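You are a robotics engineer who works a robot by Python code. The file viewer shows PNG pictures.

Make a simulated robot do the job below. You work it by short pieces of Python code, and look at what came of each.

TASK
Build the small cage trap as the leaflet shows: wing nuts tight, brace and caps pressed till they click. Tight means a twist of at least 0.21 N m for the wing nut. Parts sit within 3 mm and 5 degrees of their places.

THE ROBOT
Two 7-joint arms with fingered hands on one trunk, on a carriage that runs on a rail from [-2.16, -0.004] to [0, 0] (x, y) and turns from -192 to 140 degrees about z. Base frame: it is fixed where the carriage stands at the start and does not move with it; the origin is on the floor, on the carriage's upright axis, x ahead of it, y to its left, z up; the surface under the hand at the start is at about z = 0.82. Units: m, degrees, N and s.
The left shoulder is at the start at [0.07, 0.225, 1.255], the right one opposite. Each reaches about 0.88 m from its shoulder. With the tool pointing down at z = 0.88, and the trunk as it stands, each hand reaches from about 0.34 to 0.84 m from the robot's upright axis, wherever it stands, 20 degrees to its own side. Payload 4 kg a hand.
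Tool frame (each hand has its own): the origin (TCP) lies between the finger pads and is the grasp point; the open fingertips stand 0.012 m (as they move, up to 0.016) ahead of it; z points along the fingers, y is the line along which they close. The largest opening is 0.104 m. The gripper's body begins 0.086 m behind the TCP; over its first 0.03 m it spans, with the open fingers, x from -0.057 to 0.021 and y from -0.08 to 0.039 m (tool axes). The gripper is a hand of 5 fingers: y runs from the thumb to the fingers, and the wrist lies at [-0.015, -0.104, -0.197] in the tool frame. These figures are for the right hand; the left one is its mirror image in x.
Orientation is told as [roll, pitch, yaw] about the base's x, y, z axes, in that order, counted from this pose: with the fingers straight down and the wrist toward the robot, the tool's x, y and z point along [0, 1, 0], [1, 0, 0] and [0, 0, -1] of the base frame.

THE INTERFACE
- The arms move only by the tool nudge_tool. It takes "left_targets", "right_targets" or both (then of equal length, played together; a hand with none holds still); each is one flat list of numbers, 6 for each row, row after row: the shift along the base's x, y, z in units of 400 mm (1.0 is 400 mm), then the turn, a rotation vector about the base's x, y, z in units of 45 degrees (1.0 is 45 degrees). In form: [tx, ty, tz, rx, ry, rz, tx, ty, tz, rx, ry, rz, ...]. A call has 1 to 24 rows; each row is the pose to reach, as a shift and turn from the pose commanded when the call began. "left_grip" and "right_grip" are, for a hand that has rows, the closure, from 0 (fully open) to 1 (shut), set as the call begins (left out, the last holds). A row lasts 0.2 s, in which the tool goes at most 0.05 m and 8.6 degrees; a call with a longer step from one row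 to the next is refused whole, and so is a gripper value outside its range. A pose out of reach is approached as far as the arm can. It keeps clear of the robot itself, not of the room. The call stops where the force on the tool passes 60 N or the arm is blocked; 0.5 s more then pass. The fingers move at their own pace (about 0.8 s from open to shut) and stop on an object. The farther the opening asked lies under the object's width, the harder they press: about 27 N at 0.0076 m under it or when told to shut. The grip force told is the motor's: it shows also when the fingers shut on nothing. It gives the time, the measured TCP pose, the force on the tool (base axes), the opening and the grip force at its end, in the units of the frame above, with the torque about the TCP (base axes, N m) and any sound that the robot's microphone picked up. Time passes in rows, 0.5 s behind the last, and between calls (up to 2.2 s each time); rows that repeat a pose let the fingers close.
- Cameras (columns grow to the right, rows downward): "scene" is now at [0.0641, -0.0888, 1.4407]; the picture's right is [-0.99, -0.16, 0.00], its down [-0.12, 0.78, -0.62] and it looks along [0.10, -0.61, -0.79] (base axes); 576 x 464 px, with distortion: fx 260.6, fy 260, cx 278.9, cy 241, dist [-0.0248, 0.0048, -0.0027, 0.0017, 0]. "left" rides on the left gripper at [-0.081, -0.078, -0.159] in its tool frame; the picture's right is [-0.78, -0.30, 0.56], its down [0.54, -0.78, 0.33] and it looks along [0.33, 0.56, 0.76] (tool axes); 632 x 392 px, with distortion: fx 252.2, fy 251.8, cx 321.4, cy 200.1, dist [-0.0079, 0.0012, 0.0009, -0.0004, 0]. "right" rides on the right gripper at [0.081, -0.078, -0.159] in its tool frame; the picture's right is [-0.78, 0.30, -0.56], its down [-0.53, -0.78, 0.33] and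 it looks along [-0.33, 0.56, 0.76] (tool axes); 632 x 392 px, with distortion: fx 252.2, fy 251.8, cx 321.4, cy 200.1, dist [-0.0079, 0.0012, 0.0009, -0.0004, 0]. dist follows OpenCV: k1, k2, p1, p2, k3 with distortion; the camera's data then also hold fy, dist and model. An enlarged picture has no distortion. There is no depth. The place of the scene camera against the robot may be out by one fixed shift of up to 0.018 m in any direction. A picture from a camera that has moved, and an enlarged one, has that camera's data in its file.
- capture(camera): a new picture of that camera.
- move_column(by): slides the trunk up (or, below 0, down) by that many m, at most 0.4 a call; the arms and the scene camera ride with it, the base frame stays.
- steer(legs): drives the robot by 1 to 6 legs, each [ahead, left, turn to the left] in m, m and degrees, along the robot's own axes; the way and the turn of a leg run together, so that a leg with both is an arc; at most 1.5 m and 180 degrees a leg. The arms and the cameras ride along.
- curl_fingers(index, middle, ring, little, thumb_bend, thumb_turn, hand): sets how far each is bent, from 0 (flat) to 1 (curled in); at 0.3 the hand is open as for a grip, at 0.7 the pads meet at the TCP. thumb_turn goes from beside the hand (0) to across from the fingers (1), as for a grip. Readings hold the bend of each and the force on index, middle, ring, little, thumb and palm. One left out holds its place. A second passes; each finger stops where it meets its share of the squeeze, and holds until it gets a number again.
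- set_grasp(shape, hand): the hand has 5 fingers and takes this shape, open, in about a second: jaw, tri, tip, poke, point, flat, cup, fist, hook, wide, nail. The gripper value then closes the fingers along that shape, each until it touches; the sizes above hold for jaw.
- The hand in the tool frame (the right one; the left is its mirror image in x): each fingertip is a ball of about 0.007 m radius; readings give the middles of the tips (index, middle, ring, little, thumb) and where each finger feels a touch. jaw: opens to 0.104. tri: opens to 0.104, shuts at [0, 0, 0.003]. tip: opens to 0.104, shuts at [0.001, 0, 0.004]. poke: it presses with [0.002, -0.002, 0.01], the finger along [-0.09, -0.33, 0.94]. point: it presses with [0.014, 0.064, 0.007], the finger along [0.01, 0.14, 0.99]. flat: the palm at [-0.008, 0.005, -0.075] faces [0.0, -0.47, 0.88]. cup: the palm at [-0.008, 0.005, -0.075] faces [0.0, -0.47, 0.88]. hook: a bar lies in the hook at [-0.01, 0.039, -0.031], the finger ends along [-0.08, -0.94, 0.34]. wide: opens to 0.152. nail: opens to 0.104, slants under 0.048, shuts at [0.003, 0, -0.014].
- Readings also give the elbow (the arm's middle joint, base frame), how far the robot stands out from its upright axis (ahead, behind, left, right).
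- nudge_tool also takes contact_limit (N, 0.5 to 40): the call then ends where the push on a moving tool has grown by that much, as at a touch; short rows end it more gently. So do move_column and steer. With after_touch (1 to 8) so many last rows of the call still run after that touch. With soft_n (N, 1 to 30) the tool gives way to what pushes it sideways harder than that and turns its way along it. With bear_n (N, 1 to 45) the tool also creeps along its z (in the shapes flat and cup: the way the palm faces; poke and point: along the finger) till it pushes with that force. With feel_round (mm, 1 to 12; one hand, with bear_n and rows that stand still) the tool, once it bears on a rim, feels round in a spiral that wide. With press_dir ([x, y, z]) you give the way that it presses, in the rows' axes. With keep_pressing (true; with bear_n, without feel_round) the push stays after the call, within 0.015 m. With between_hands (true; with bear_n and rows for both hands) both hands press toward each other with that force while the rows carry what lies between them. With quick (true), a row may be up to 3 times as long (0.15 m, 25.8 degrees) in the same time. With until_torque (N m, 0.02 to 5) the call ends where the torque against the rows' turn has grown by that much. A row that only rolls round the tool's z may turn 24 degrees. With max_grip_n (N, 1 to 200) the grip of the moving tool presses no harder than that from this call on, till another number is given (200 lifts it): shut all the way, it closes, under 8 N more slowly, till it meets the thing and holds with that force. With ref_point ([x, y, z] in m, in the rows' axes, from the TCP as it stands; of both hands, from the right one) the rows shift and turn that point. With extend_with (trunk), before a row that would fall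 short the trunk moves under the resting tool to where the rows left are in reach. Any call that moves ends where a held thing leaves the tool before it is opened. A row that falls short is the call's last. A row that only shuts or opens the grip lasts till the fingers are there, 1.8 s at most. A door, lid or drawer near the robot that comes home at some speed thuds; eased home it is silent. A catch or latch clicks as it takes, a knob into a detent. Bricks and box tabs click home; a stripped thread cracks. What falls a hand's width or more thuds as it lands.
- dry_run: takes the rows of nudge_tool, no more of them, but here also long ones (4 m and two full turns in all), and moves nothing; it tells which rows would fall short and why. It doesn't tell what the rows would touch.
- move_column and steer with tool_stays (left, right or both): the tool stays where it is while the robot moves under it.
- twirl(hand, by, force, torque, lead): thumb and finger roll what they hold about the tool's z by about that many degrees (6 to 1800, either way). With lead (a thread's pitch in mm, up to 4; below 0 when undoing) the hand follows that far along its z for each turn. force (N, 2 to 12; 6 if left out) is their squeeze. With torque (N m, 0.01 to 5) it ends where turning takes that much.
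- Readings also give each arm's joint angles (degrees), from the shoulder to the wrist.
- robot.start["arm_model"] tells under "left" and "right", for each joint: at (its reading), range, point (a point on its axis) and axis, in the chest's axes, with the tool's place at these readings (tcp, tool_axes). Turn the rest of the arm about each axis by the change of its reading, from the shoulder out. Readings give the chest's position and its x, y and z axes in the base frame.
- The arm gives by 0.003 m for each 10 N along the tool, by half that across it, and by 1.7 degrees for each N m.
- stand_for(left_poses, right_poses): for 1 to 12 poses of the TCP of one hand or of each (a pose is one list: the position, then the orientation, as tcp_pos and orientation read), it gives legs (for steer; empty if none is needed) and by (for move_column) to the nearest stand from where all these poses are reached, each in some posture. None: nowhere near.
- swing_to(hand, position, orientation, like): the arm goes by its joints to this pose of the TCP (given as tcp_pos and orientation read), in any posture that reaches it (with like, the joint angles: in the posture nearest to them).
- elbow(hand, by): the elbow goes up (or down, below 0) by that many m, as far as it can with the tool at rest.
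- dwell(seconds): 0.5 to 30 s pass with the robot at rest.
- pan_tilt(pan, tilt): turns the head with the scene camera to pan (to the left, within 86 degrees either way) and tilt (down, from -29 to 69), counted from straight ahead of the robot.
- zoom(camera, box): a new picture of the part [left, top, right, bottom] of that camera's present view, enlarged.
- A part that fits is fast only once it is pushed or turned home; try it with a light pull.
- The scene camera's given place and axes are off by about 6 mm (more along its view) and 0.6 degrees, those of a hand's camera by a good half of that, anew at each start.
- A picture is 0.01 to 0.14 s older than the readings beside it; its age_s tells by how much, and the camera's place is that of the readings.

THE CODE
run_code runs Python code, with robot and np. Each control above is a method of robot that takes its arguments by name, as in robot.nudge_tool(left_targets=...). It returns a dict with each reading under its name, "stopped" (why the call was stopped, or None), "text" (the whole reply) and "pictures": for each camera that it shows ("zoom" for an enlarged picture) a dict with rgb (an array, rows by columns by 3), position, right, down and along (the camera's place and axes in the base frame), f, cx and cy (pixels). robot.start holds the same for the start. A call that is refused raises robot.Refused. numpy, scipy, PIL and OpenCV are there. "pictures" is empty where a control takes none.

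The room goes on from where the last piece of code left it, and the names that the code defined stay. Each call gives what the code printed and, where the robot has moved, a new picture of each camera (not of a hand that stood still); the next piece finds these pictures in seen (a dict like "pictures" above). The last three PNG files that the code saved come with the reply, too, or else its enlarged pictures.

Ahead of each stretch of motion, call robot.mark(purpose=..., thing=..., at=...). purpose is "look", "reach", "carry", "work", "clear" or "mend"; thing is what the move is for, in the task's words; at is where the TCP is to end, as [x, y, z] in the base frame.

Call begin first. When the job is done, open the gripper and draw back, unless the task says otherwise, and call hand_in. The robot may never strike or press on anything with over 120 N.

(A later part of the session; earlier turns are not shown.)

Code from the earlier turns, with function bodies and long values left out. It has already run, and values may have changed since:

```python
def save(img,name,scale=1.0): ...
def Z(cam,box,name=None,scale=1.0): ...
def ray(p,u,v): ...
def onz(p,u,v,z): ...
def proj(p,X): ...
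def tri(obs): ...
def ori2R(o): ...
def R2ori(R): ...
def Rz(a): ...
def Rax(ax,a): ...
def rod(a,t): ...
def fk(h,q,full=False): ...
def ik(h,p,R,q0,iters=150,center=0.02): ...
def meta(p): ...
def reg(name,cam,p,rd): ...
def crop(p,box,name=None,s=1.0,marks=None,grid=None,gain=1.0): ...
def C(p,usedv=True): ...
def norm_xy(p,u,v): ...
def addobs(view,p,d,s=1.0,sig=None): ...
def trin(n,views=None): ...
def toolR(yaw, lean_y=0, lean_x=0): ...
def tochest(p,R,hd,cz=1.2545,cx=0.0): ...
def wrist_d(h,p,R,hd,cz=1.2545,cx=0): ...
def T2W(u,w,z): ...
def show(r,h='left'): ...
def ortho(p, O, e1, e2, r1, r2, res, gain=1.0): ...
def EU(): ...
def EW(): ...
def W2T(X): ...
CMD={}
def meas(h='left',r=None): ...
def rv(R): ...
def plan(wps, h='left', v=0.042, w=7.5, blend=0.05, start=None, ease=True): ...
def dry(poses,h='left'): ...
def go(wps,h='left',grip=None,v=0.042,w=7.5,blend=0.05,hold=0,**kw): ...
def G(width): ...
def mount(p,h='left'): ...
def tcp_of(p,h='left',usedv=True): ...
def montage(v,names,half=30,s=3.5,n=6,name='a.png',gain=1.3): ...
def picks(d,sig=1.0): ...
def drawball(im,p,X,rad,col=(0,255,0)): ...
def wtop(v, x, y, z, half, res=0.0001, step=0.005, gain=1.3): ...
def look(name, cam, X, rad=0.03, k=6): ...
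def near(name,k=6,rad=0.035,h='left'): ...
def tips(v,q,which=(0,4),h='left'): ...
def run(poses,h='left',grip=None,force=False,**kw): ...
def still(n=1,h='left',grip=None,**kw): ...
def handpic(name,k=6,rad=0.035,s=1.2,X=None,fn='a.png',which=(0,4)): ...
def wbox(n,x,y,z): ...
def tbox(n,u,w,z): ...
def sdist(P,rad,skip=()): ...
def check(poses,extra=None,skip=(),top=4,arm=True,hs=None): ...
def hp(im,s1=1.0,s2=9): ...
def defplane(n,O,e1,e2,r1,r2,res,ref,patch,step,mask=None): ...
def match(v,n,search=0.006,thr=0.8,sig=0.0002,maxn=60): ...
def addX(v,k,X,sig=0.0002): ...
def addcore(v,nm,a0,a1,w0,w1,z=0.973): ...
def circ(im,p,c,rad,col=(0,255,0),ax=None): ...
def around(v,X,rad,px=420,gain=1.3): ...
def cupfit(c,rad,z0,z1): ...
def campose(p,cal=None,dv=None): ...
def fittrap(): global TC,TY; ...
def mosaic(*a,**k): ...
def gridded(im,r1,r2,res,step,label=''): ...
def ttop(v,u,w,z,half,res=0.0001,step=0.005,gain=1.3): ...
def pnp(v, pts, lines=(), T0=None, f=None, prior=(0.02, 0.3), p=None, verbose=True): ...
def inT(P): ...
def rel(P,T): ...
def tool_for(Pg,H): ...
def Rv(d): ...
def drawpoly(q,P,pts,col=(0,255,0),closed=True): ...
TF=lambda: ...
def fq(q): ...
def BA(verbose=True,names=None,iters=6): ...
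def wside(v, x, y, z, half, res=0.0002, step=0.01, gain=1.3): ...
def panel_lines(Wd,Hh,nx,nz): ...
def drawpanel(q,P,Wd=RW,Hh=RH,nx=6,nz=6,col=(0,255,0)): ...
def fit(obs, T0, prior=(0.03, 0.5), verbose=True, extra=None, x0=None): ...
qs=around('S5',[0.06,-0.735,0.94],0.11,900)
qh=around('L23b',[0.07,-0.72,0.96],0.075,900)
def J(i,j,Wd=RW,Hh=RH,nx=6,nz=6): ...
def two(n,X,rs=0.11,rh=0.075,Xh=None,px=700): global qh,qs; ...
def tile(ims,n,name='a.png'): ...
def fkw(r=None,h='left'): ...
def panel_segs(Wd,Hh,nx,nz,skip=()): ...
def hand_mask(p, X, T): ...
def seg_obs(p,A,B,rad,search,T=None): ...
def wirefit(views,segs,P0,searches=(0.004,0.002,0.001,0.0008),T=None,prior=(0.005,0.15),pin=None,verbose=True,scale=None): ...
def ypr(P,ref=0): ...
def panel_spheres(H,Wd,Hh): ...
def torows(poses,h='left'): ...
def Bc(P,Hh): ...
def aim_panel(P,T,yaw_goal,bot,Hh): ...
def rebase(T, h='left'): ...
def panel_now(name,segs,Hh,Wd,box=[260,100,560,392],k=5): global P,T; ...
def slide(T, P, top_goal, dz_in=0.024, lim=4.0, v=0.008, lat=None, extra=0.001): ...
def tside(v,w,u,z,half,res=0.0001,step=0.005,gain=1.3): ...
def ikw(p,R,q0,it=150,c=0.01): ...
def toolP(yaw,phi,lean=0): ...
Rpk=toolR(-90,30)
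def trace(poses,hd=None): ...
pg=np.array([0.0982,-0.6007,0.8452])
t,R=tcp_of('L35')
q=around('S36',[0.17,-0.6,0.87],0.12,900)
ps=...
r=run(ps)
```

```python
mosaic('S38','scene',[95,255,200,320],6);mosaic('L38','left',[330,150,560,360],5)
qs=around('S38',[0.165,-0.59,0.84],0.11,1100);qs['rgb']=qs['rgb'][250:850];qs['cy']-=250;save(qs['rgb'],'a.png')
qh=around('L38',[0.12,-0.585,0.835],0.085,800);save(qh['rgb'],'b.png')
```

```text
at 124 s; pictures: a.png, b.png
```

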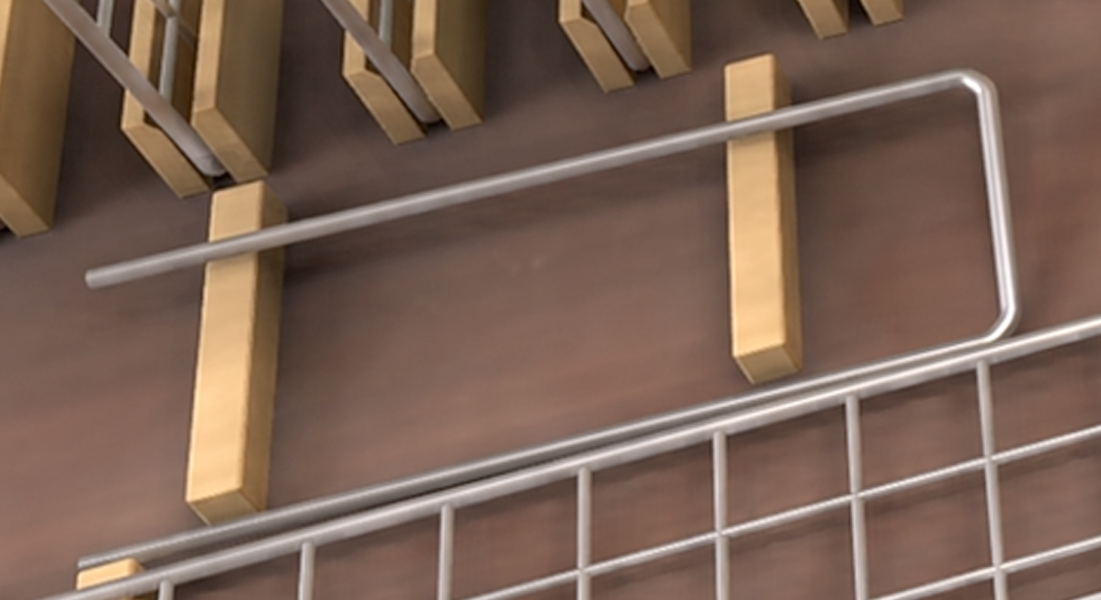

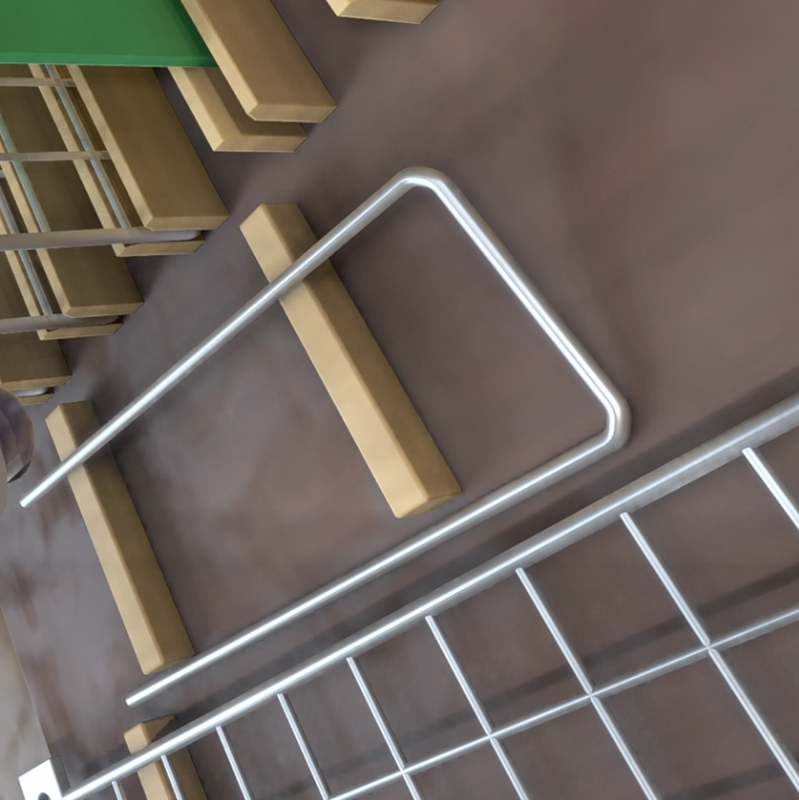

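```python
PINL=0.1735
US=[(np.array([s*0.03,0,-z]),np.array([s*0.03,0,-z-0.014]),0.002) for s in(1,-1) for z in np.arange(0.009,0.16,0.015)]+[(np.array([x,0,0]),np.array([x+0.011,0,0]),0.002) for x in(-0.022,-0.011,0,0.011)]
def drawpin(q,P,col=(0,255,0)):drawpoly(q,P,[(0.03,0,-PINL),(0.03,0,-0.006),(0.024,0,0),(-0.024,0,0),(-0.03,0,-0.006),(-0.03,0,-PINL)],col,False)
Rp0=np.array([[0,1,0],[0,0,-1.],[-1,0,0]]).T;print(np.linalg.det(Rp0))
Rp0=Rax([1,0,0],-11.5)@Rp0
P=fit([(qs,[((-0.03,0,-PINL),(88,278)),((0.03,0,-PINL),(80,563))],[((-0.03,0,0),(-0.03,0,-.1),(500,185)),((-0.03,0,0),(-0.03,0,-.1),(880,92)),((0.03,0,0),(0.03,0,-.1),(900,364)),((-.03,0,0),(0.03,0,0),(998,200))]),
 (qh,[((-0.03,0,-PINL),(22,503)),((0.03,0,-PINL),(129,702))],[((-0.03,0,0),(-0.03,0,-.1),(350,228)),((0.03,0,0),(0.03,0,-.1),(560,467)),((-.03,0,0),(0.03,0,0),(520,285))])],(np.array([0.079,-0.592,0.836]),Rp0),extra=0.02)
P=wirefit(['S38','L38'],US,P,searches=(0.002,0.001,0.0008),prior=(0.002,0.05));print(P[0],P[1][:,0],P[1][:,2]);Ppin=P
bar=P[0]-P[1][:,0]*0.009;print(bar,tcp_of('L38')[0])
for y,ph in((-180,0),(-175,0),(-170,0),(-180,8)):
    print(y,ph,end=' ');check([(bar+[0,0,0.002+dz],toolP(y,ph)) for dz in(0.12,0.06,0)],skip=('tray','table'))
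```

```text
1.0
res mm [ 0.1  0.1 -0.  -0.2 -0.1 -0.  -0.1 -0.1 -0.1  0.1 -0.1  0.1 -0.5  0.6 -0.4 -0.2 -0.2  0.3  0.2] sd mm/deg [0.3 0.4 0.7 0.4 0.3 0.1] ('scale', array([0.9912, 1.    , 0.9922]))
wirefit n 52 inl 35 med mm 0.13 sd [0.16 0.28 0.43 0.28 0.24 0.14] 
[ 0.0789 -0.5868  0.8383] [ 0.0275  0.9729 -0.2295] [-0.9995  0.031   0.0114]
[ 0.0787 -0.5956  0.8404] [ 0.101  -0.5972  0.9546]
-180 0 clear mm: [(2.5, 'pan3', 'fl2', 2), (13.4, 'door', 'palm', 2), (19.8, 'pan2', 'fl2', 2), (28.3, 'roof', 'tip_', 2)] | rows 3 ik err 0.0000 q_end [  76.   61. -110.   86.  126.  -35.  -69.]
-175 0 clear mm: [(8.3, 'pan3', 'fl2', 2), (16.2, 'door', 'palm', 2), (23.4, 'pan2', 'fl2', 2), (26.2, 'roof', 'tip_', 2)] | rows 3 ik err 0.0000 q_end [  77.   62. -111.   89.  122.  -31.  -62.]
-170 0 clear mm: [(13.5, 'pan3', 'fl1', 2), (18.7, 'door', 'palm', 2), (24.1, 'roof', 'tip_', 2), (27.7, 'pan2', 'fl2', 2)] | rows 3 ik err 0.0000 q_end [  78.   62. -112.   91.  118.  -27.  -53.]
-180 8 clear mm: [(10.8, 'pan3', 'fl2', 2), (16.5, 'door', 'palm', 2), (28.7, 'roof', 'idip', 2), (36.9, 'brace', 'palm', 2)] | rows 3 ik err 0.0000 q_end [  80.   58. -112.   88.  112.  -38.  -54.]
at 124 s; pictures: none, as the robot has not moved
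```

```python
CMD['left']=(np.mean([tcp_of('L38')[0],meas()[0],fkw()[0]],0),meas()[1])
Rh=toolR(-175);hk=np.array([0.0782,-0.5985,0.8395])
ps=plan([([0.072,-0.585,0.93],toolR(-150,8),0.03),(hk+[0,0,0.03],Rh,0.03),(hk+[0,0,0.012],Rh,0.012)],w=8,blend=0.02);check(ps,skip=('tray','table'))
robot.mark(purpose="mend",thing="U pin",at=hk.tolist())
r=run(ps,grip=G(0.018));print(r['left_fingertips'])
look('L39','left',hk,0.05,5);t,R=tcp_of('L39');print(t,meas()[0],fkw()[0])
q=around('L39',hk,0.05,600);drawpin(q,Ppin);tips('L39',q);tile([q['rgb'],wtop('L39',0.079,-0.59,0.837,(0.02,0.04),0.00014)],2)
```

```text
clear mm: [(7.2, 'pan3', 'fl1', 13), (13.3, 'door', 'palm', 13), (24.6, 'pan2', 'fl2', 13), (31.5, 'roof', 'ttip', 13)] | rows 14 ik err 0.0000 q_end [ 70.  63. -99.  89. 115. -36. -57.]
t 127.6 stop: None | p [0.0779, -0.5977, 0.8508] o [-0.1, 0.0, -175.0] F [0.2, -0.5, -0.5] T [-0.01, -0.04, 0.03] w 0.0149 gf 0.0 ff [0.1, 0.0, 0.0, 0.0, 0.0, 0.1] q [77.7, 61.8, -110.7, 88.4, 122.6, -32.2, -61.5] cz 1.2621 | left joints allow a turn about the tool's z of: [140.0, -10.0]
   meas-cmd mm [-0.3  0.8 -0.7] deg [0.1  0.01 0.  ]
[[-0.0005, 0.0156, 0.0038], [0.0099, -0.0035, -0.0471], [0.025, -0.0064, -0.0552], [0.0369, -0.0079, -0.0616], [0.0007, -0.0168, 0.003]]
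[ 0.0791 -0.5966  0.8505] [ 0.0779 -0.5977  0.8508] [ 0.0789 -0.597   0.8509]
at 128 s; pictures: scene, left, a.png
```

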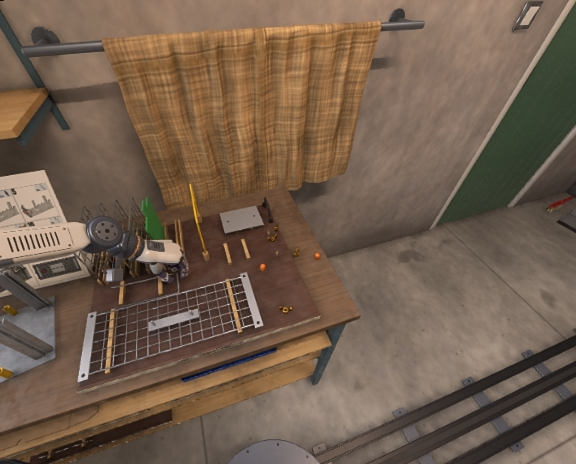

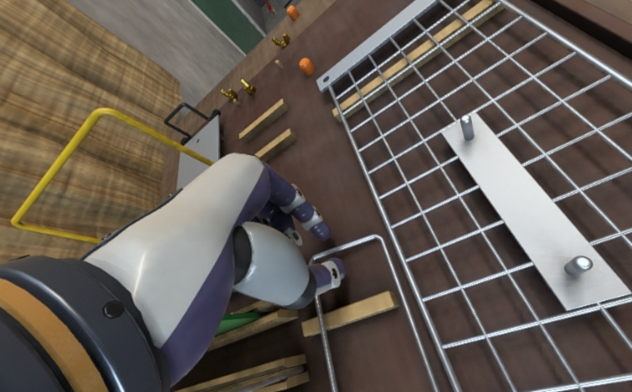

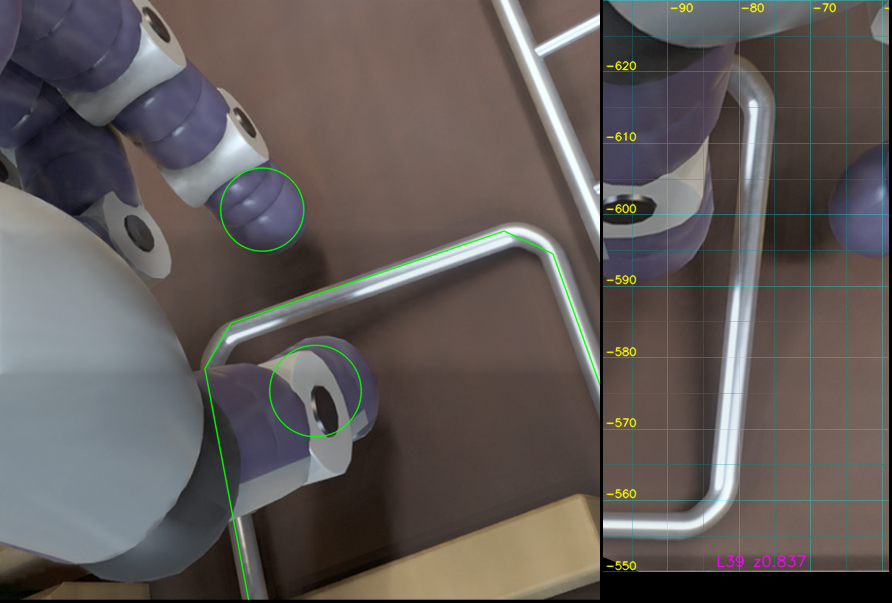

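```python
mosaic('L39m','left',[380,0,632,392],4)
p0=CMD['left'][0]
r=go([([p0[0]+0.0005,p0[1]-0.001,0.8375],Rh,0.003)],contact_limit=2.8);print(r['left_fingertips'])
r=still(1,grip=1.0,max_grip_n=5);print(r['left_fingertips'])
handpic('L40',rad=0.035,s=1.0);
```

```text
t 129.5 stop: stopped in row 7 (left hand): the force on the tool changed by as much as was asked; the commanded pose now lies on the row's line, as far along as the tool got | p [0.0775, -0.5992, 0.8413] o [-0.1, 0.0, -174.9] F [-0.2, -0.3, 0.0] T [-0.04, -0.02, -0.01] w 0.0175 gf 0.1 ff [0.1, 0.0, 0.0, 0.0, 0.0, 0.0] q [76.0, 60.9, -109.8, 87.0, 123.1, -31.9, -62.6] cz 1.262 | left joints allow a turn about the tool's z of: [140.0, -10.0] / stopped in row 7 (left hand): the force on the tool changed by as much as was asked; the commanded pose now lies on the row's line, as far along as the tool got
[[-0.0001, 0.0159, 0.0039], [0.0099, -0.0035, -0.0471], [0.025, -0.0064, -0.0552], [0.0369, -0.0079, -0.0616], [0.0007, -0.0168, 0.003]]
t 131.1 stop: None | p [0.0787, -0.5989, 0.842] o [-0.1, 0.0, -174.9] F [-0.6, -0.1, -1.5] T [-0.01, 0.0, 0.0] w 0.0 gf 5.2 ff [5.7, 0.1, 0.0, 0.0, 5.6, 0.0] q [76.0, 61.1, -109.8, 87.1, 123.0, -31.9, -62.6] cz 1.2621 | left joints allow a turn about the tool's z of: [140.0, -10.0]
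   meas-cmd mm [1.2 0.3 0.7] deg [0. 0. 0.]
[[-0.0011, 0.0062, 0.0049], [0.0087, -0.0039, -0.0526], [0.025, -0.0076, -0.0596], [0.035, -0.0078, -0.0658], [-0.0006, -0.0075, 0.0029]]
L40 [ 0.0784 -0.5988  0.842 ]
at 131 s; pictures: scene, left, a.png
```

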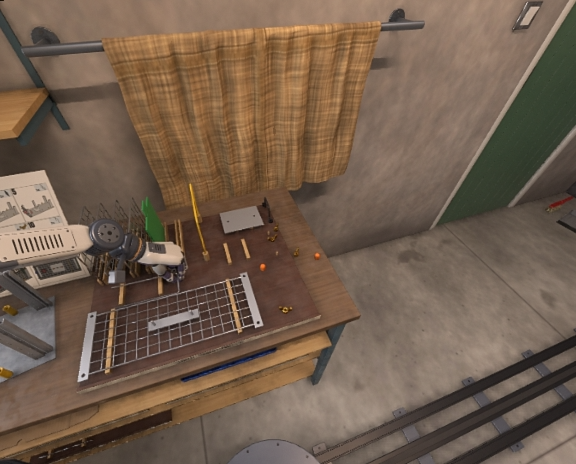

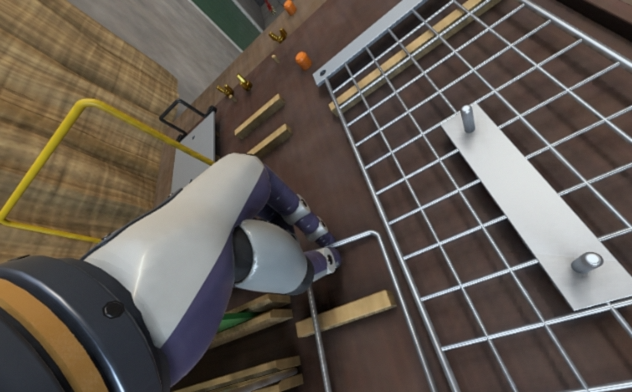

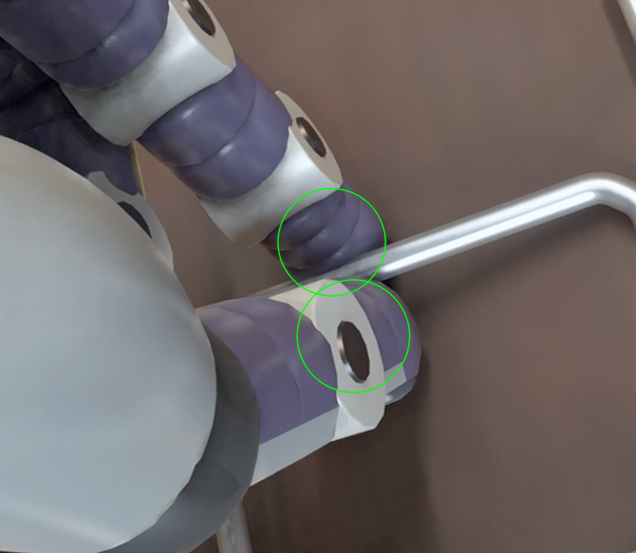

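```python
def tview(v,y,x=0,z=0,half=(0.03,0.015),res=0.0001,gain=1.3):
    t,R=tcp_of(v);r1=(-x-half[0],-x+half[0]);r2=(z-half[1],z+half[1])
    return gridded(ortho(C(v),t+R[:,1]*y,-R[:,0],R[:,2],r1,r2,res,gain),r1,r2,res,0.005,v+' tool y%.4f'%y)
tile([tview('L40',-0.0007,x=-0.01)],1)
T=tcp_of('L40');look('L40b','left',[0.11,-0.585,0.836],0.05,4)
P=wirefit(['L40b'],US,(Ppin[0]+[0,-0.001,-0.0015],Ppin[1]),T=T,searches=(0.003,0.002,0.001),prior=(0.003,0.05));print(P[0],rel(P,T)[0],rel(P,T)[1][:,0]);tile([tview('L40',-0.0007,x=-0.01)],1)
```

```text
wirefit n 8 inl 7 med mm 0.02 sd [1.11 0.8  2.69 1.49 2.71 0.86] 
[ 0.0782 -0.5884  0.8373] [-0.0104 -0.0007  0.0047] [-0.9701 -0.1088  0.2171]
at 131 s; pictures: a.png
```

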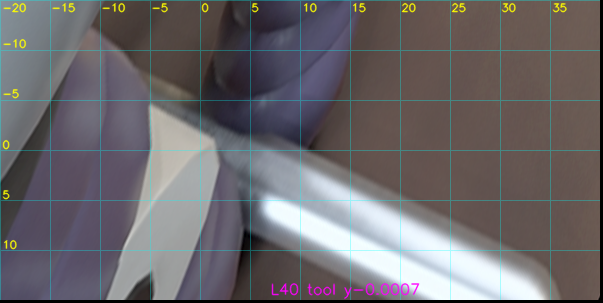

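```python
p0=CMD['left'][0]
ps=plan([(p0+[0,-0.002,0.04],Rh,0.01),([0.082,-0.60,0.965],Rh,0.02),([0.125,-0.598,1.005],Rh,0.015),([0.13,-0.598,1.035],Rh,0.012)],blend=0.02);check(ps,skip=('tray','table'))
r=run(ps);print(r['left_fingertips'])
two('41',[0.13,-0.594,0.95],Xh=[0.13,-0.594,0.96],rs=0.13,rh=0.09);tile([qs['rgb'],qh['rgb']],2)
```

```text
clear mm: [(6.1, 'pan3', 'fl2', 0), (11.3, 'door', 'palm', 2), (22.5, 'pan2', 'fl2', 0), (31.1, 'roof', 'tip_', 0)] | rows 16 ik err 0.0000 q_end [ 81.  77. -84.  99. 114. -60. -48.]
t 134.7 stop: None | p [0.1311, -0.5962, 1.036] o [0.0, 0.0, -174.9] F [-0.3, 0.4, -0.1] T [-0.01, -0.04, -0.04] w 0.0 gf 5.5 ff [4.4, 0.0, 0.0, 0.0, 4.4, 0.0] q [95.2, 76.9, -101.5, 99.7, 117.7, -56.8, -49.8] cz 1.2641 | left joints allow a turn about the tool's z of: [140.0, -190.0]
   meas-cmd mm [1.1 1.8 1. ] deg [0.  0.  0.1]
[[-0.0017, 0.0051, 0.0038], [0.0092, -0.0033, -0.0568], [0.0252, -0.0046, -0.0642], [0.0371, -0.0057, -0.0684], [-0.0006, -0.0075, 0.0029]]
at 135 s; pictures: scene, left, a.png
```

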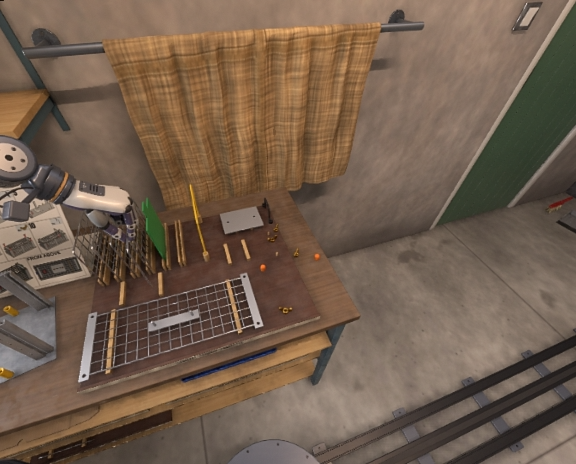

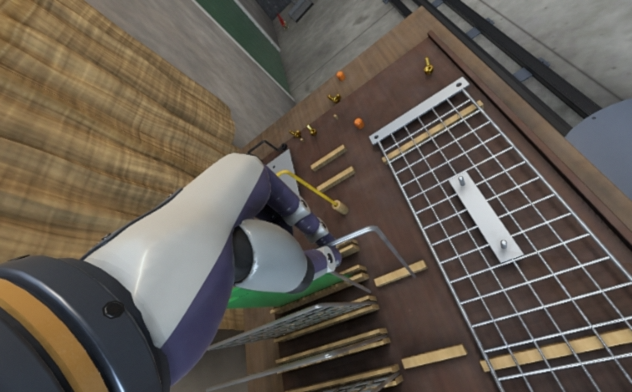

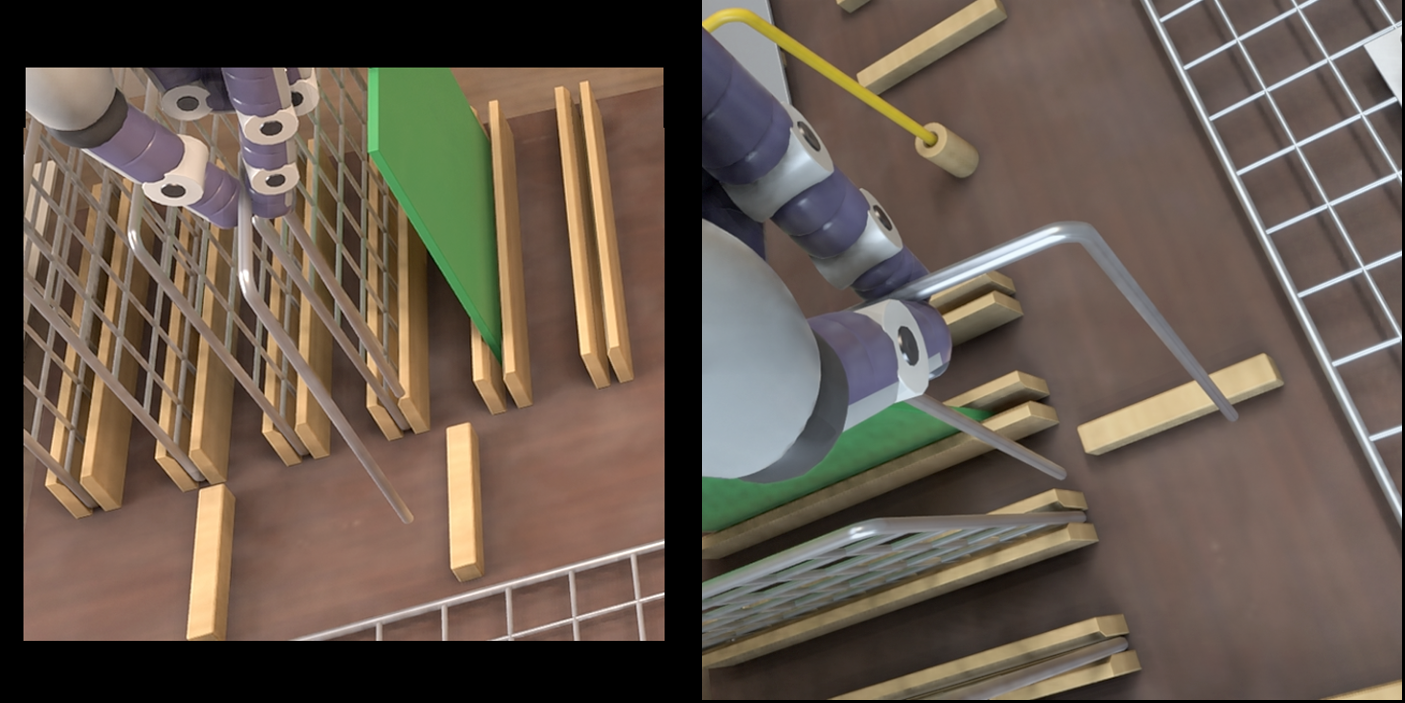

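```python
LN=((0.03,0,0),(0.03,0,-.1));LF=((-0.03,0,0),(-0.03,0,-.1));LB=((-.03,0,0),(0.03,0,0));TN=(0.03,0,-PINL);TFa=(-0.03,0,-PINL)
P=fit([(qs,[(TN,(408,520)),(TFa,(403,392))],[(*LN,(330,402)),(*LB,(246,235))]),(qh,[(TN,(531,418)),(TFa,(359,475))],[(*LB,(297,257)),(*LN,(450,318)),(*LF,(270,428))])],(np.array([0.13,-0.587,1.03]),Rz(90)))
T=tcp_of('L41');P=wirefit(['L41','S41'],US,P,T=T,searches=(0.002,0.001,0.0008),prior=(0.002,0.05));print(P[0],ypr(P),[P[0]+P[1]@np.array(m) for m in(TN,TFa)]);H=rel(P,T);print(H[0])
```

```text
res mm [-0.1 -0.  -0.  -0.9  0.6 -0.9  0.9 -0.8  0.   0.3 -0.6  0.2 -1.1  0.4  0.2 -0.5  0.3] sd mm/deg [0.2 0.4 0.4 0.2 0.1 0.3] 
wirefit n 41 inl 31 med mm 0.07 sd [0.11 0.14 0.28 0.08 0.06 0.15] 
[ 0.132  -0.5854  1.0342] [90.68  8.11 -2.82] [array([ 0.1405, -0.58  ,  0.8585]), array([ 0.1412, -0.6394,  0.8669])]
[-0.0107 -0.0005  0.0019]
at 135 s; pictures: none, as the robot has not moved
```

```python
Rg=Rz(90)@Rax([0,1,0],2)@Rax([1,0,0],-2.8);tipc=np.array([0.0622,-0.70,0.857]);Pg=(tipc-Rg@np.array([0,0,-PINL]),Rg);Tg=tool_for(Pg,H);print(Tg[0],R2ori(Tg[1]))
rebase(T)
def pin_spheres(H):return np.array([np.r_[H[0]+H[1]@np.array([s*0.03,0,-z]),0.002] for s in(1,-1) for z in np.linspace(0.01,PINL,10)])
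ps=plan([([0.056,-0.60,1.04],None,0.02),(Tg[0]+[0,0,0.008],Tg[1],0.02),(Tg[0],Tg[1],0.008)],blend=0.02);check(ps,extra=pin_spheres(H),skip=('tray','table'))
r=run(ps);print(r['left_fingertips'])
two('42',[0.06,-0.70,0.94],Xh=[0.06,-0.70,0.94],rs=0.12,rh=0.09)
T=tcp_of('L42');P=wirefit(['L42','S42'],US,(T[0]+T[1]@H[0],T[1]@H[1]),T=T,searches=(0.006,0.004,0.002,0.001,0.0008),prior=(0.003,0.1));print(P[0],ypr(P),[P[0]+P[1]@np.array(m) for m in(TN,TFa)])
drawpin(qs,P);drawpin(qh,P);tile([qs['rgb'],qh['rgb'],wtop('L42',0.062,-0.70,0.848,(0.015,0.05),0.00015)],3)
```

```text
[ 0.0541 -0.7048  1.0309] [  -6.064     0.4608 -175.6424]
clear mm: [(16.7, 'pan3', 'part', 0), (22.6, 'roof', 'part', 0), (23.9, 'door', 'part', 2), (40.8, 'doortab', 'ttip', 10)] | rows 11 ik err 0.0000 q_end [ 83.  51. -85.  63. 120. -70. -55.]
t 137.2 stop: None | p [0.053, -0.705, 1.0295] o [-5.8, 0.2, -175.7] F [0.0, -1.1, 0.0] T [0.0, 0.01, 0.0] w 0.0 gf 4.6 ff [4.4, 0.0, 0.1, 0.1, 4.3, 0.0] q [93.1, 50.1, -102.6, 63.1, 131.2, -65.1, -59.5] cz 1.2605 | left joints allow a turn about the tool's z of: [40.0, -200.0]
   meas-cmd mm [-1.1 -0.2 -1.4] deg [-0.28  0.24 -0.06]
[[-0.0017, 0.0051, 0.0038], [0.0092, -0.0033, -0.0568], [0.0252, -0.0046, -0.0642], [0.0371, -0.0057, -0.0684], [0.0004, -0.006, 0.0021]]
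wirefit n 41 inl 36 med mm 0.05 sd [0.11 0.14 0.4  0.09 0.07 0.1 ] 
[ 0.0534 -0.6935  1.0286] [89.25  4.99 -3.2 ] [array([ 0.0633, -0.6788,  0.8534]), array([ 0.0625, -0.7386,  0.8586])]
at 137 s; pictures: scene, left, a.png
```

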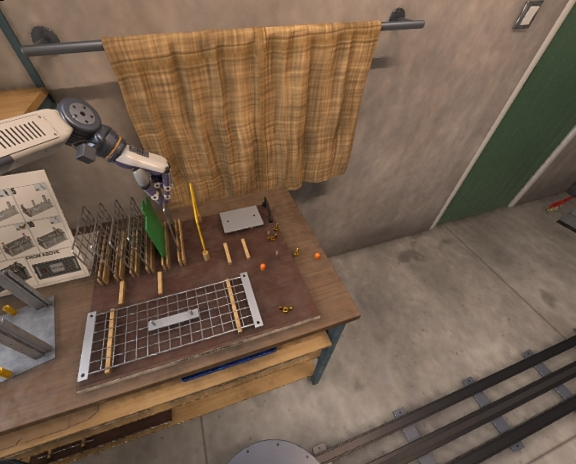

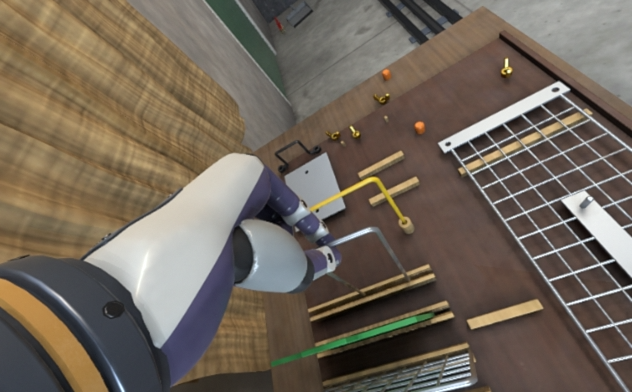

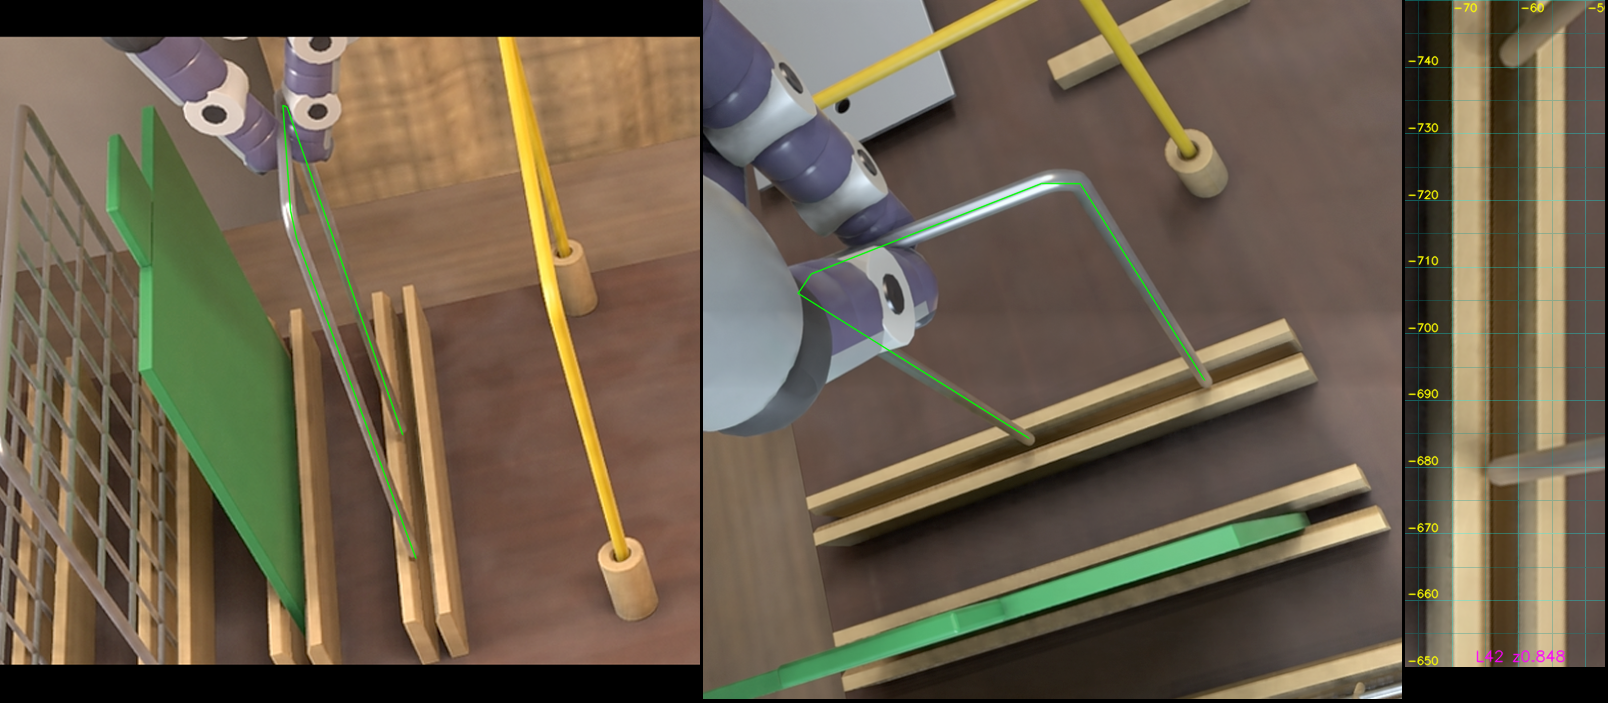

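```python
rebase(T);p0=T[0]
r=go([(p0+[0.001,0,-0.02],None,0.007),(p0+[0.002,-0.011,-0.0275],None,0.004)],blend=0.004,contact_limit=4);print(r['left_fingertips'])
two('43',[0.06,-0.705,0.92],Xh=[0.06,-0.70,0.93],rs=0.12,rh=0.09)
T=tcp_of('L43');P=wirefit(['L43'],US,(T[0]+T[1]@H[0],Rz(90)@Rax([1,0,0],-2.5)),T=T,searches=(0.006,0.004,0.002,0.001,0.0008),prior=(0.002,0.1));print(P[0],ypr(P),[P[0]+P[1]@np.array(m) for m in(TN,TFa)])
drawpin(qs,P);drawpin(qh,P);tile([qs['rgb'],qh['rgb']],2)
```

```text
t 139.3 stop: None | p [0.0549, -0.7185, 1.0032] o [-5.8, 0.3, -175.9] F [0.0, 0.4, 0.0] T [-0.01, 0.02, -0.01] w 0.0 gf 5.0 ff [0.0, 0.0, 0.1, 0.0, 0.0, 0.0] q [89.1, 47.7, -101.0, 57.4, 131.8, -65.2, -63.5] cz 1.2605 | left joints allow a turn about the tool's z of: [30.0, -200.0]
   meas-cmd mm [-1.  -2.9  0.7] deg [-0.1  -0.05 -0.07]
[[-0.0028, 0.003, 0.0042], [0.0092, -0.0033, -0.0568], [0.0252, -0.0046, -0.0642], [0.0371, -0.0057, -0.0684], [-0.0004, -0.0031, 0.0019]]
wirefit n 20 inl 17 med mm 0.08 sd [0.78 0.35 1.7  0.18 0.5  0.88] 
[ 0.053  -0.7077  1.0051] [90.11  3.7  -3.4 ] [array([ 0.0633, -0.6889,  0.8303]), array([ 0.0634, -0.7488,  0.8342])]
at 139 s; pictures: scene, left, a.png
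```

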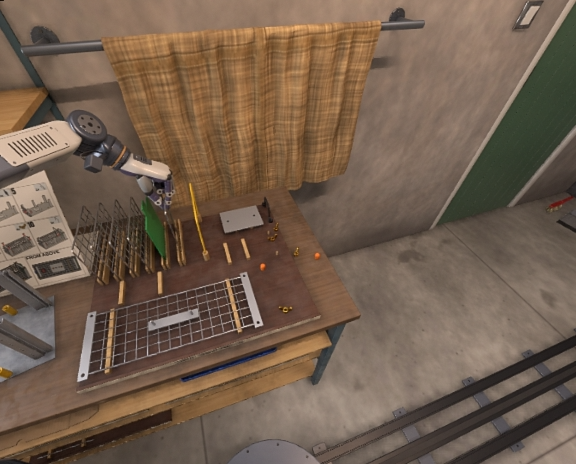

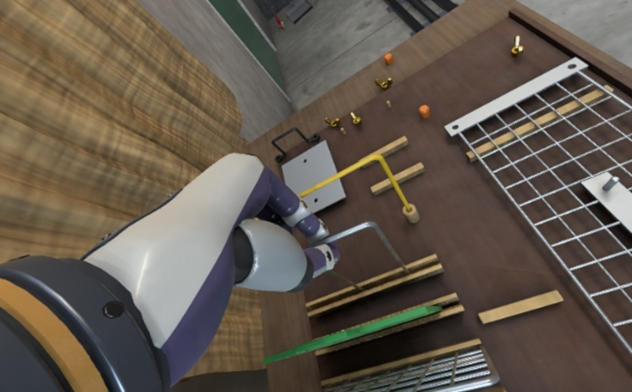

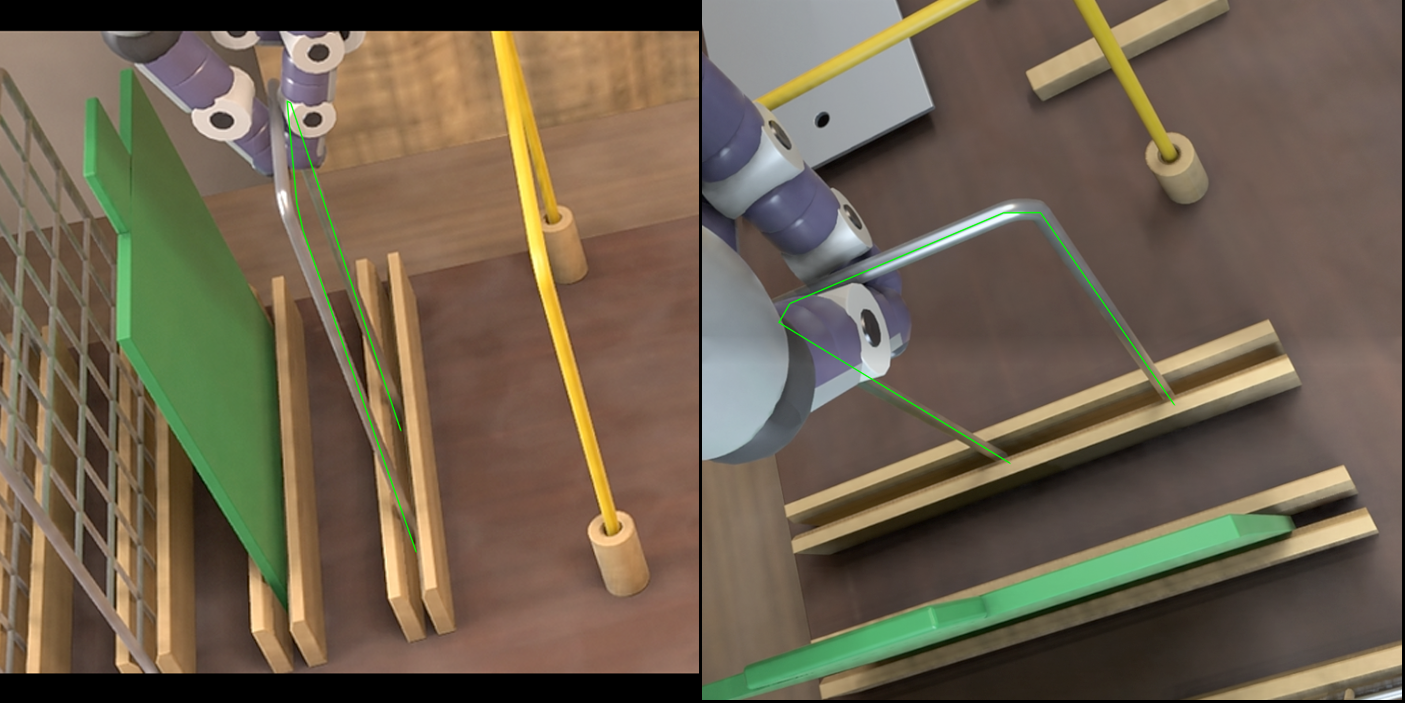

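```python
p0=CMD['left'][0]
r=go([(p0+[0.001,0,-0.007],None,0.004)]);p0=CMD['left'][0]
r=still(2,grip=G(0.02))
Ry=toolR(-90)
ps=plan([(p0+[0,0,0.028],None,0.012),([0.056,-0.712,1.03],Ry,0.02)],blend=0.006,w=8.3);check(ps,skip=('tray','table'))
r=run(ps[:3]);r=run(ps[3:],grip=G(0.076));print(r['left_fingertips'])
two('44',[0.06,-0.71,0.92],Xh=[0.06,-0.71,0.93],rs=0.12,rh=0.09);tile([qs['rgb'],qh['rgb']],2)
```

```text
t 140.5 stop: None | p [0.0549, -0.7165, 0.9945] o [-5.9, 0.2, -175.7] F [0.3, 0.7, 0.5] T [0.0, -0.04, 0.0] w 0.0 gf 5.3 ff [0.0, 0.0, 0.0, 0.0, 0.1, 0.1] q [88.2, 47.7, -100.8, 57.5, 131.7, -64.5, -63.7] cz 1.2605 | left joints allow a turn about the tool's z of: [30.0, -200.0]
   meas-cmd mm [-2.  -0.9 -1. ] deg [-0.    0.05  0.13]
t 141.8 stop: None | p [0.0547, -0.7165, 0.9947] o [-5.9, 0.2, -175.7] F [0.5, 0.8, 0.1] T [0.0, 0.04, 0.03] w 0.0166 gf 0.1 ff [0.1, 0.1, 0.0, 0.1, 0.0, 0.0] q [88.3, 47.7, -100.8, 57.5, 131.7, -64.5, -63.7] cz 1.2605 | left joints allow a turn about the tool's z of: [30.0, -200.0]
   meas-cmd mm [-2.2 -0.9 -0.8] deg [-0.    0.05  0.13]
clear mm: [(18.5, 'doortab', 'tip_', 0), (34.4, 'door', 'ttip', 0), (40.9, 'brace', 'idip', 0), (66.0, 'pan3', 'tip_', 0)] | rows 14 ik err 0.0000 q_end [  93.   54. -100.   96.   56.  -68.   73.]
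t 142.9 stop: None | p [0.0546, -0.7161, 1.0246] o [-5.7, 0.2, -174.1] F [-0.6, 0.5, -0.2] T [0.0, 0.03, 0.03] w 0.0166 gf 0.1 ff [0.1, 0.0, 0.1, 0.1, 0.1, 0.0] q [92.1, 48.8, -102.4, 59.7, 131.7, -64.8, -60.2] cz 1.2613 | left joints allow a turn about the tool's z of: [40.0, -200.0]
   meas-cmd mm [-2.3 -0.6  1. ] deg [-0.12  0.12  0.1 ]
t 145.5 stop: None | p [0.0543, -0.7145, 1.0318] o [0.0, 0.0, -89.9] F [-0.6, 0.2, 0.0] T [0.01, 0.0, 0.04] w 0.0749 gf 0.1 ff [0.0, 0.0, 0.0, 0.0, 0.1, 0.0] q [109.9, 49.8, -124.3, 95.4, 62.7, -57.9, 79.8] cz 1.2621 | left joints allow a turn about the tool's z of: [140.0, -130.0]
   meas-cmd mm [-1.7 -2.5  1.8] deg [-0.  -0.   0.1]
[[-0.0003, 0.0439, 0.0037], [0.0091, -0.004, -0.0482], [0.0246, -0.0073, -0.0557], [0.0358, -0.0076, -0.0621], [-0.0003, -0.0463, 0.0034]]
at 146 s; pictures: scene, left, a.png
```

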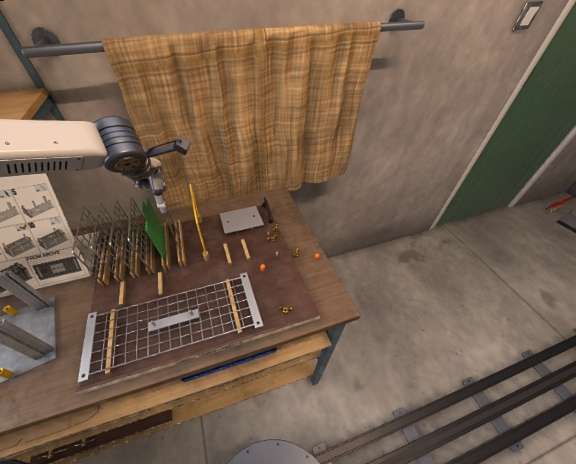

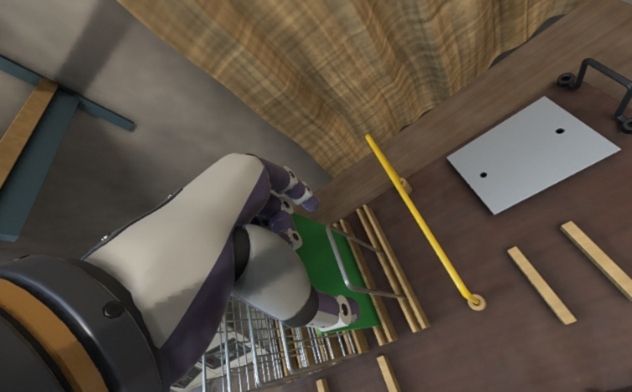

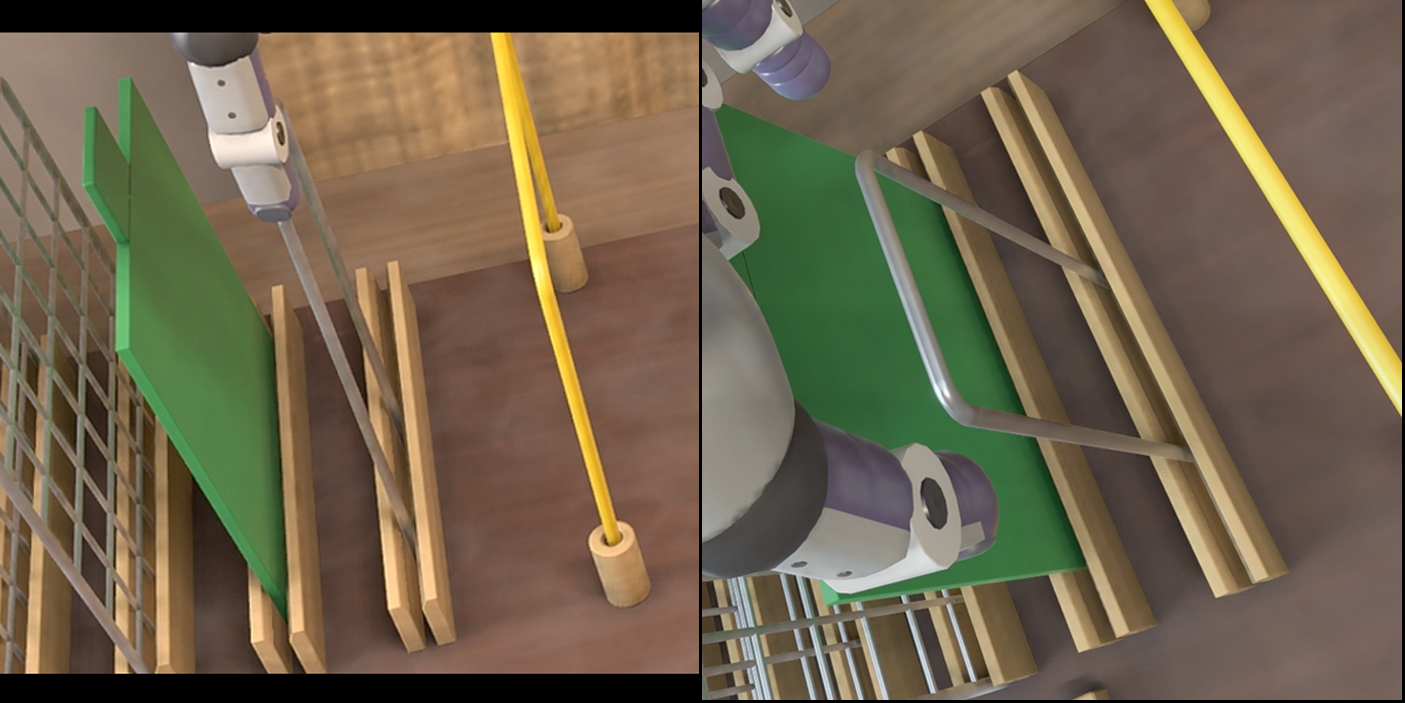

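```python
P=fit([(qs,[],[(*LN,(330,330)),(*LN,(400,508)),(*LF,(330,243)),(*LF,(385,380))]),(qh,[],[(*LF,(300,222)),(*LF,(380,268)),(*LN,(330,428)),(*LN,(450,450)),(*LB,(200,270)),(*LB,(235,370))])],(np.array([0.058,-0.718,1.0015]),Rz(90)),prior=(0.005,0.05))
T=tcp_of('L44');print(T[0],meas()[0],fkw()[0])
for vs in(['L44'],['L44','S44']):
    P1=wirefit(vs,US,P,T=T,searches=(0.002,0.001,0.0008),prior=(0.002,0.05));print(P1[0],ypr(P1),[P1[0]+P1[1]@np.array(m) for m in(TN,TFa)])
drawpin(qs,P1);drawpin(qh,P1);tile([qh['rgb'],wtop('L44',0.06,-0.718,1.0015,(0.015,0.045),0.00013),wtop('L44',0.062,-0.70,0.848,(0.015,0.05),0.00015)],3)
```

```text
res mm [-0.3  0.1  0.6 -0.1 -0.7  0.1  0.3  0.1 -0.1  0.1] sd mm/deg [0.5 0.6 1.2 0.4 0.2 0.2] 
[ 0.0543 -0.7145  1.0307] [ 0.0543 -0.7145  1.0318] [ 0.0539 -0.7151  1.0299]
wirefit n 22 inl 21 med mm 0.05 sd [1.43 1.22 2.   0.24 0.26 1.03] 
[ 0.0581 -0.7168  1.0051] [90.83  0.   -1.03] [array([ 0.0608, -0.6867,  0.8316]), array([ 0.0617, -0.7467,  0.8316])]
wirefit n 44 inl 36 med mm 0.09 sd [0.16 0.21 1.93 0.14 0.1  0.1 ] 
[ 0.0582 -0.7169  1.0052] [90.34  0.12 -1.16] [array([ 0.0616, -0.6873,  0.8317]), array([ 0.0619, -0.7473,  0.8318])]
at 146 s; pictures: a.png
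```

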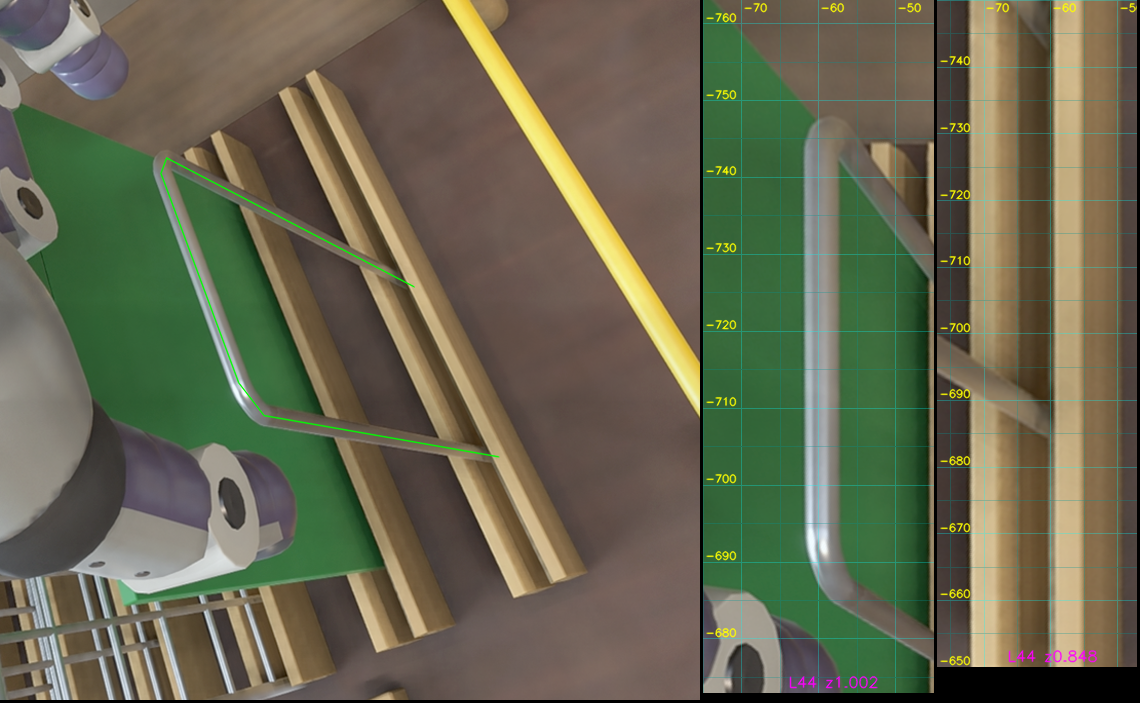

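```python
CMD['left']=(np.mean([T[0],T[0],meas()[0],fkw()[0]],0),Ry)
pg2=np.array([0.0602,-0.718,0.9935])
robot.mark(purpose="reach",thing="U pin",at=pg2.tolist())
r=go([(pg2+[0,0,0.018],Ry,0.012),(pg2,Ry,0.008)],grip=G(0.0705),blend=0.006);print(r['left_fingertips'])
two('45',[0.06,-0.71,0.95],Xh=[0.06,-0.71,0.97],rs=0.09,rh=0.06)
T=tcp_of('L45');print(T[0],meas()[0],fkw()[0]);tips('L45',qh)
tile([qs['rgb'],qh['rgb'],wtop('L45',0.06,-0.718,1.002,(0.015,0.045),0.00013)],3)
```

```text
t 147.2 stop: None | p [0.0611, -0.7161, 0.9942] o [-0.1, 0.0, -90.0] F [0.2, -0.7, -0.2] T [0.02, -0.02, -0.02] w 0.0709 gf 0.2 ff [0.0, 0.0, 0.0, 0.0, 0.0, 0.0] q [103.4, 51.0, -121.3, 94.3, 57.7, -56.4, 80.9] cz 1.2617 | left joints allow a turn about the tool's z of: [140.0, -130.0]
   meas-cmd mm [0.9 1.9 0.7] deg [-0.   0.1 -0. ]
[[-0.0002, 0.0422, 0.0039], [0.0091, -0.004, -0.0482], [0.0255, -0.0071, -0.055], [0.0358, -0.0076, -0.0621], [0.0, -0.0435, 0.0027]]
[ 0.0613 -0.7173  0.9945] [ 0.0611 -0.7161  0.9942] [ 0.061  -0.7175  0.9938]
at 147 s; pictures: scene, left, a.png
```

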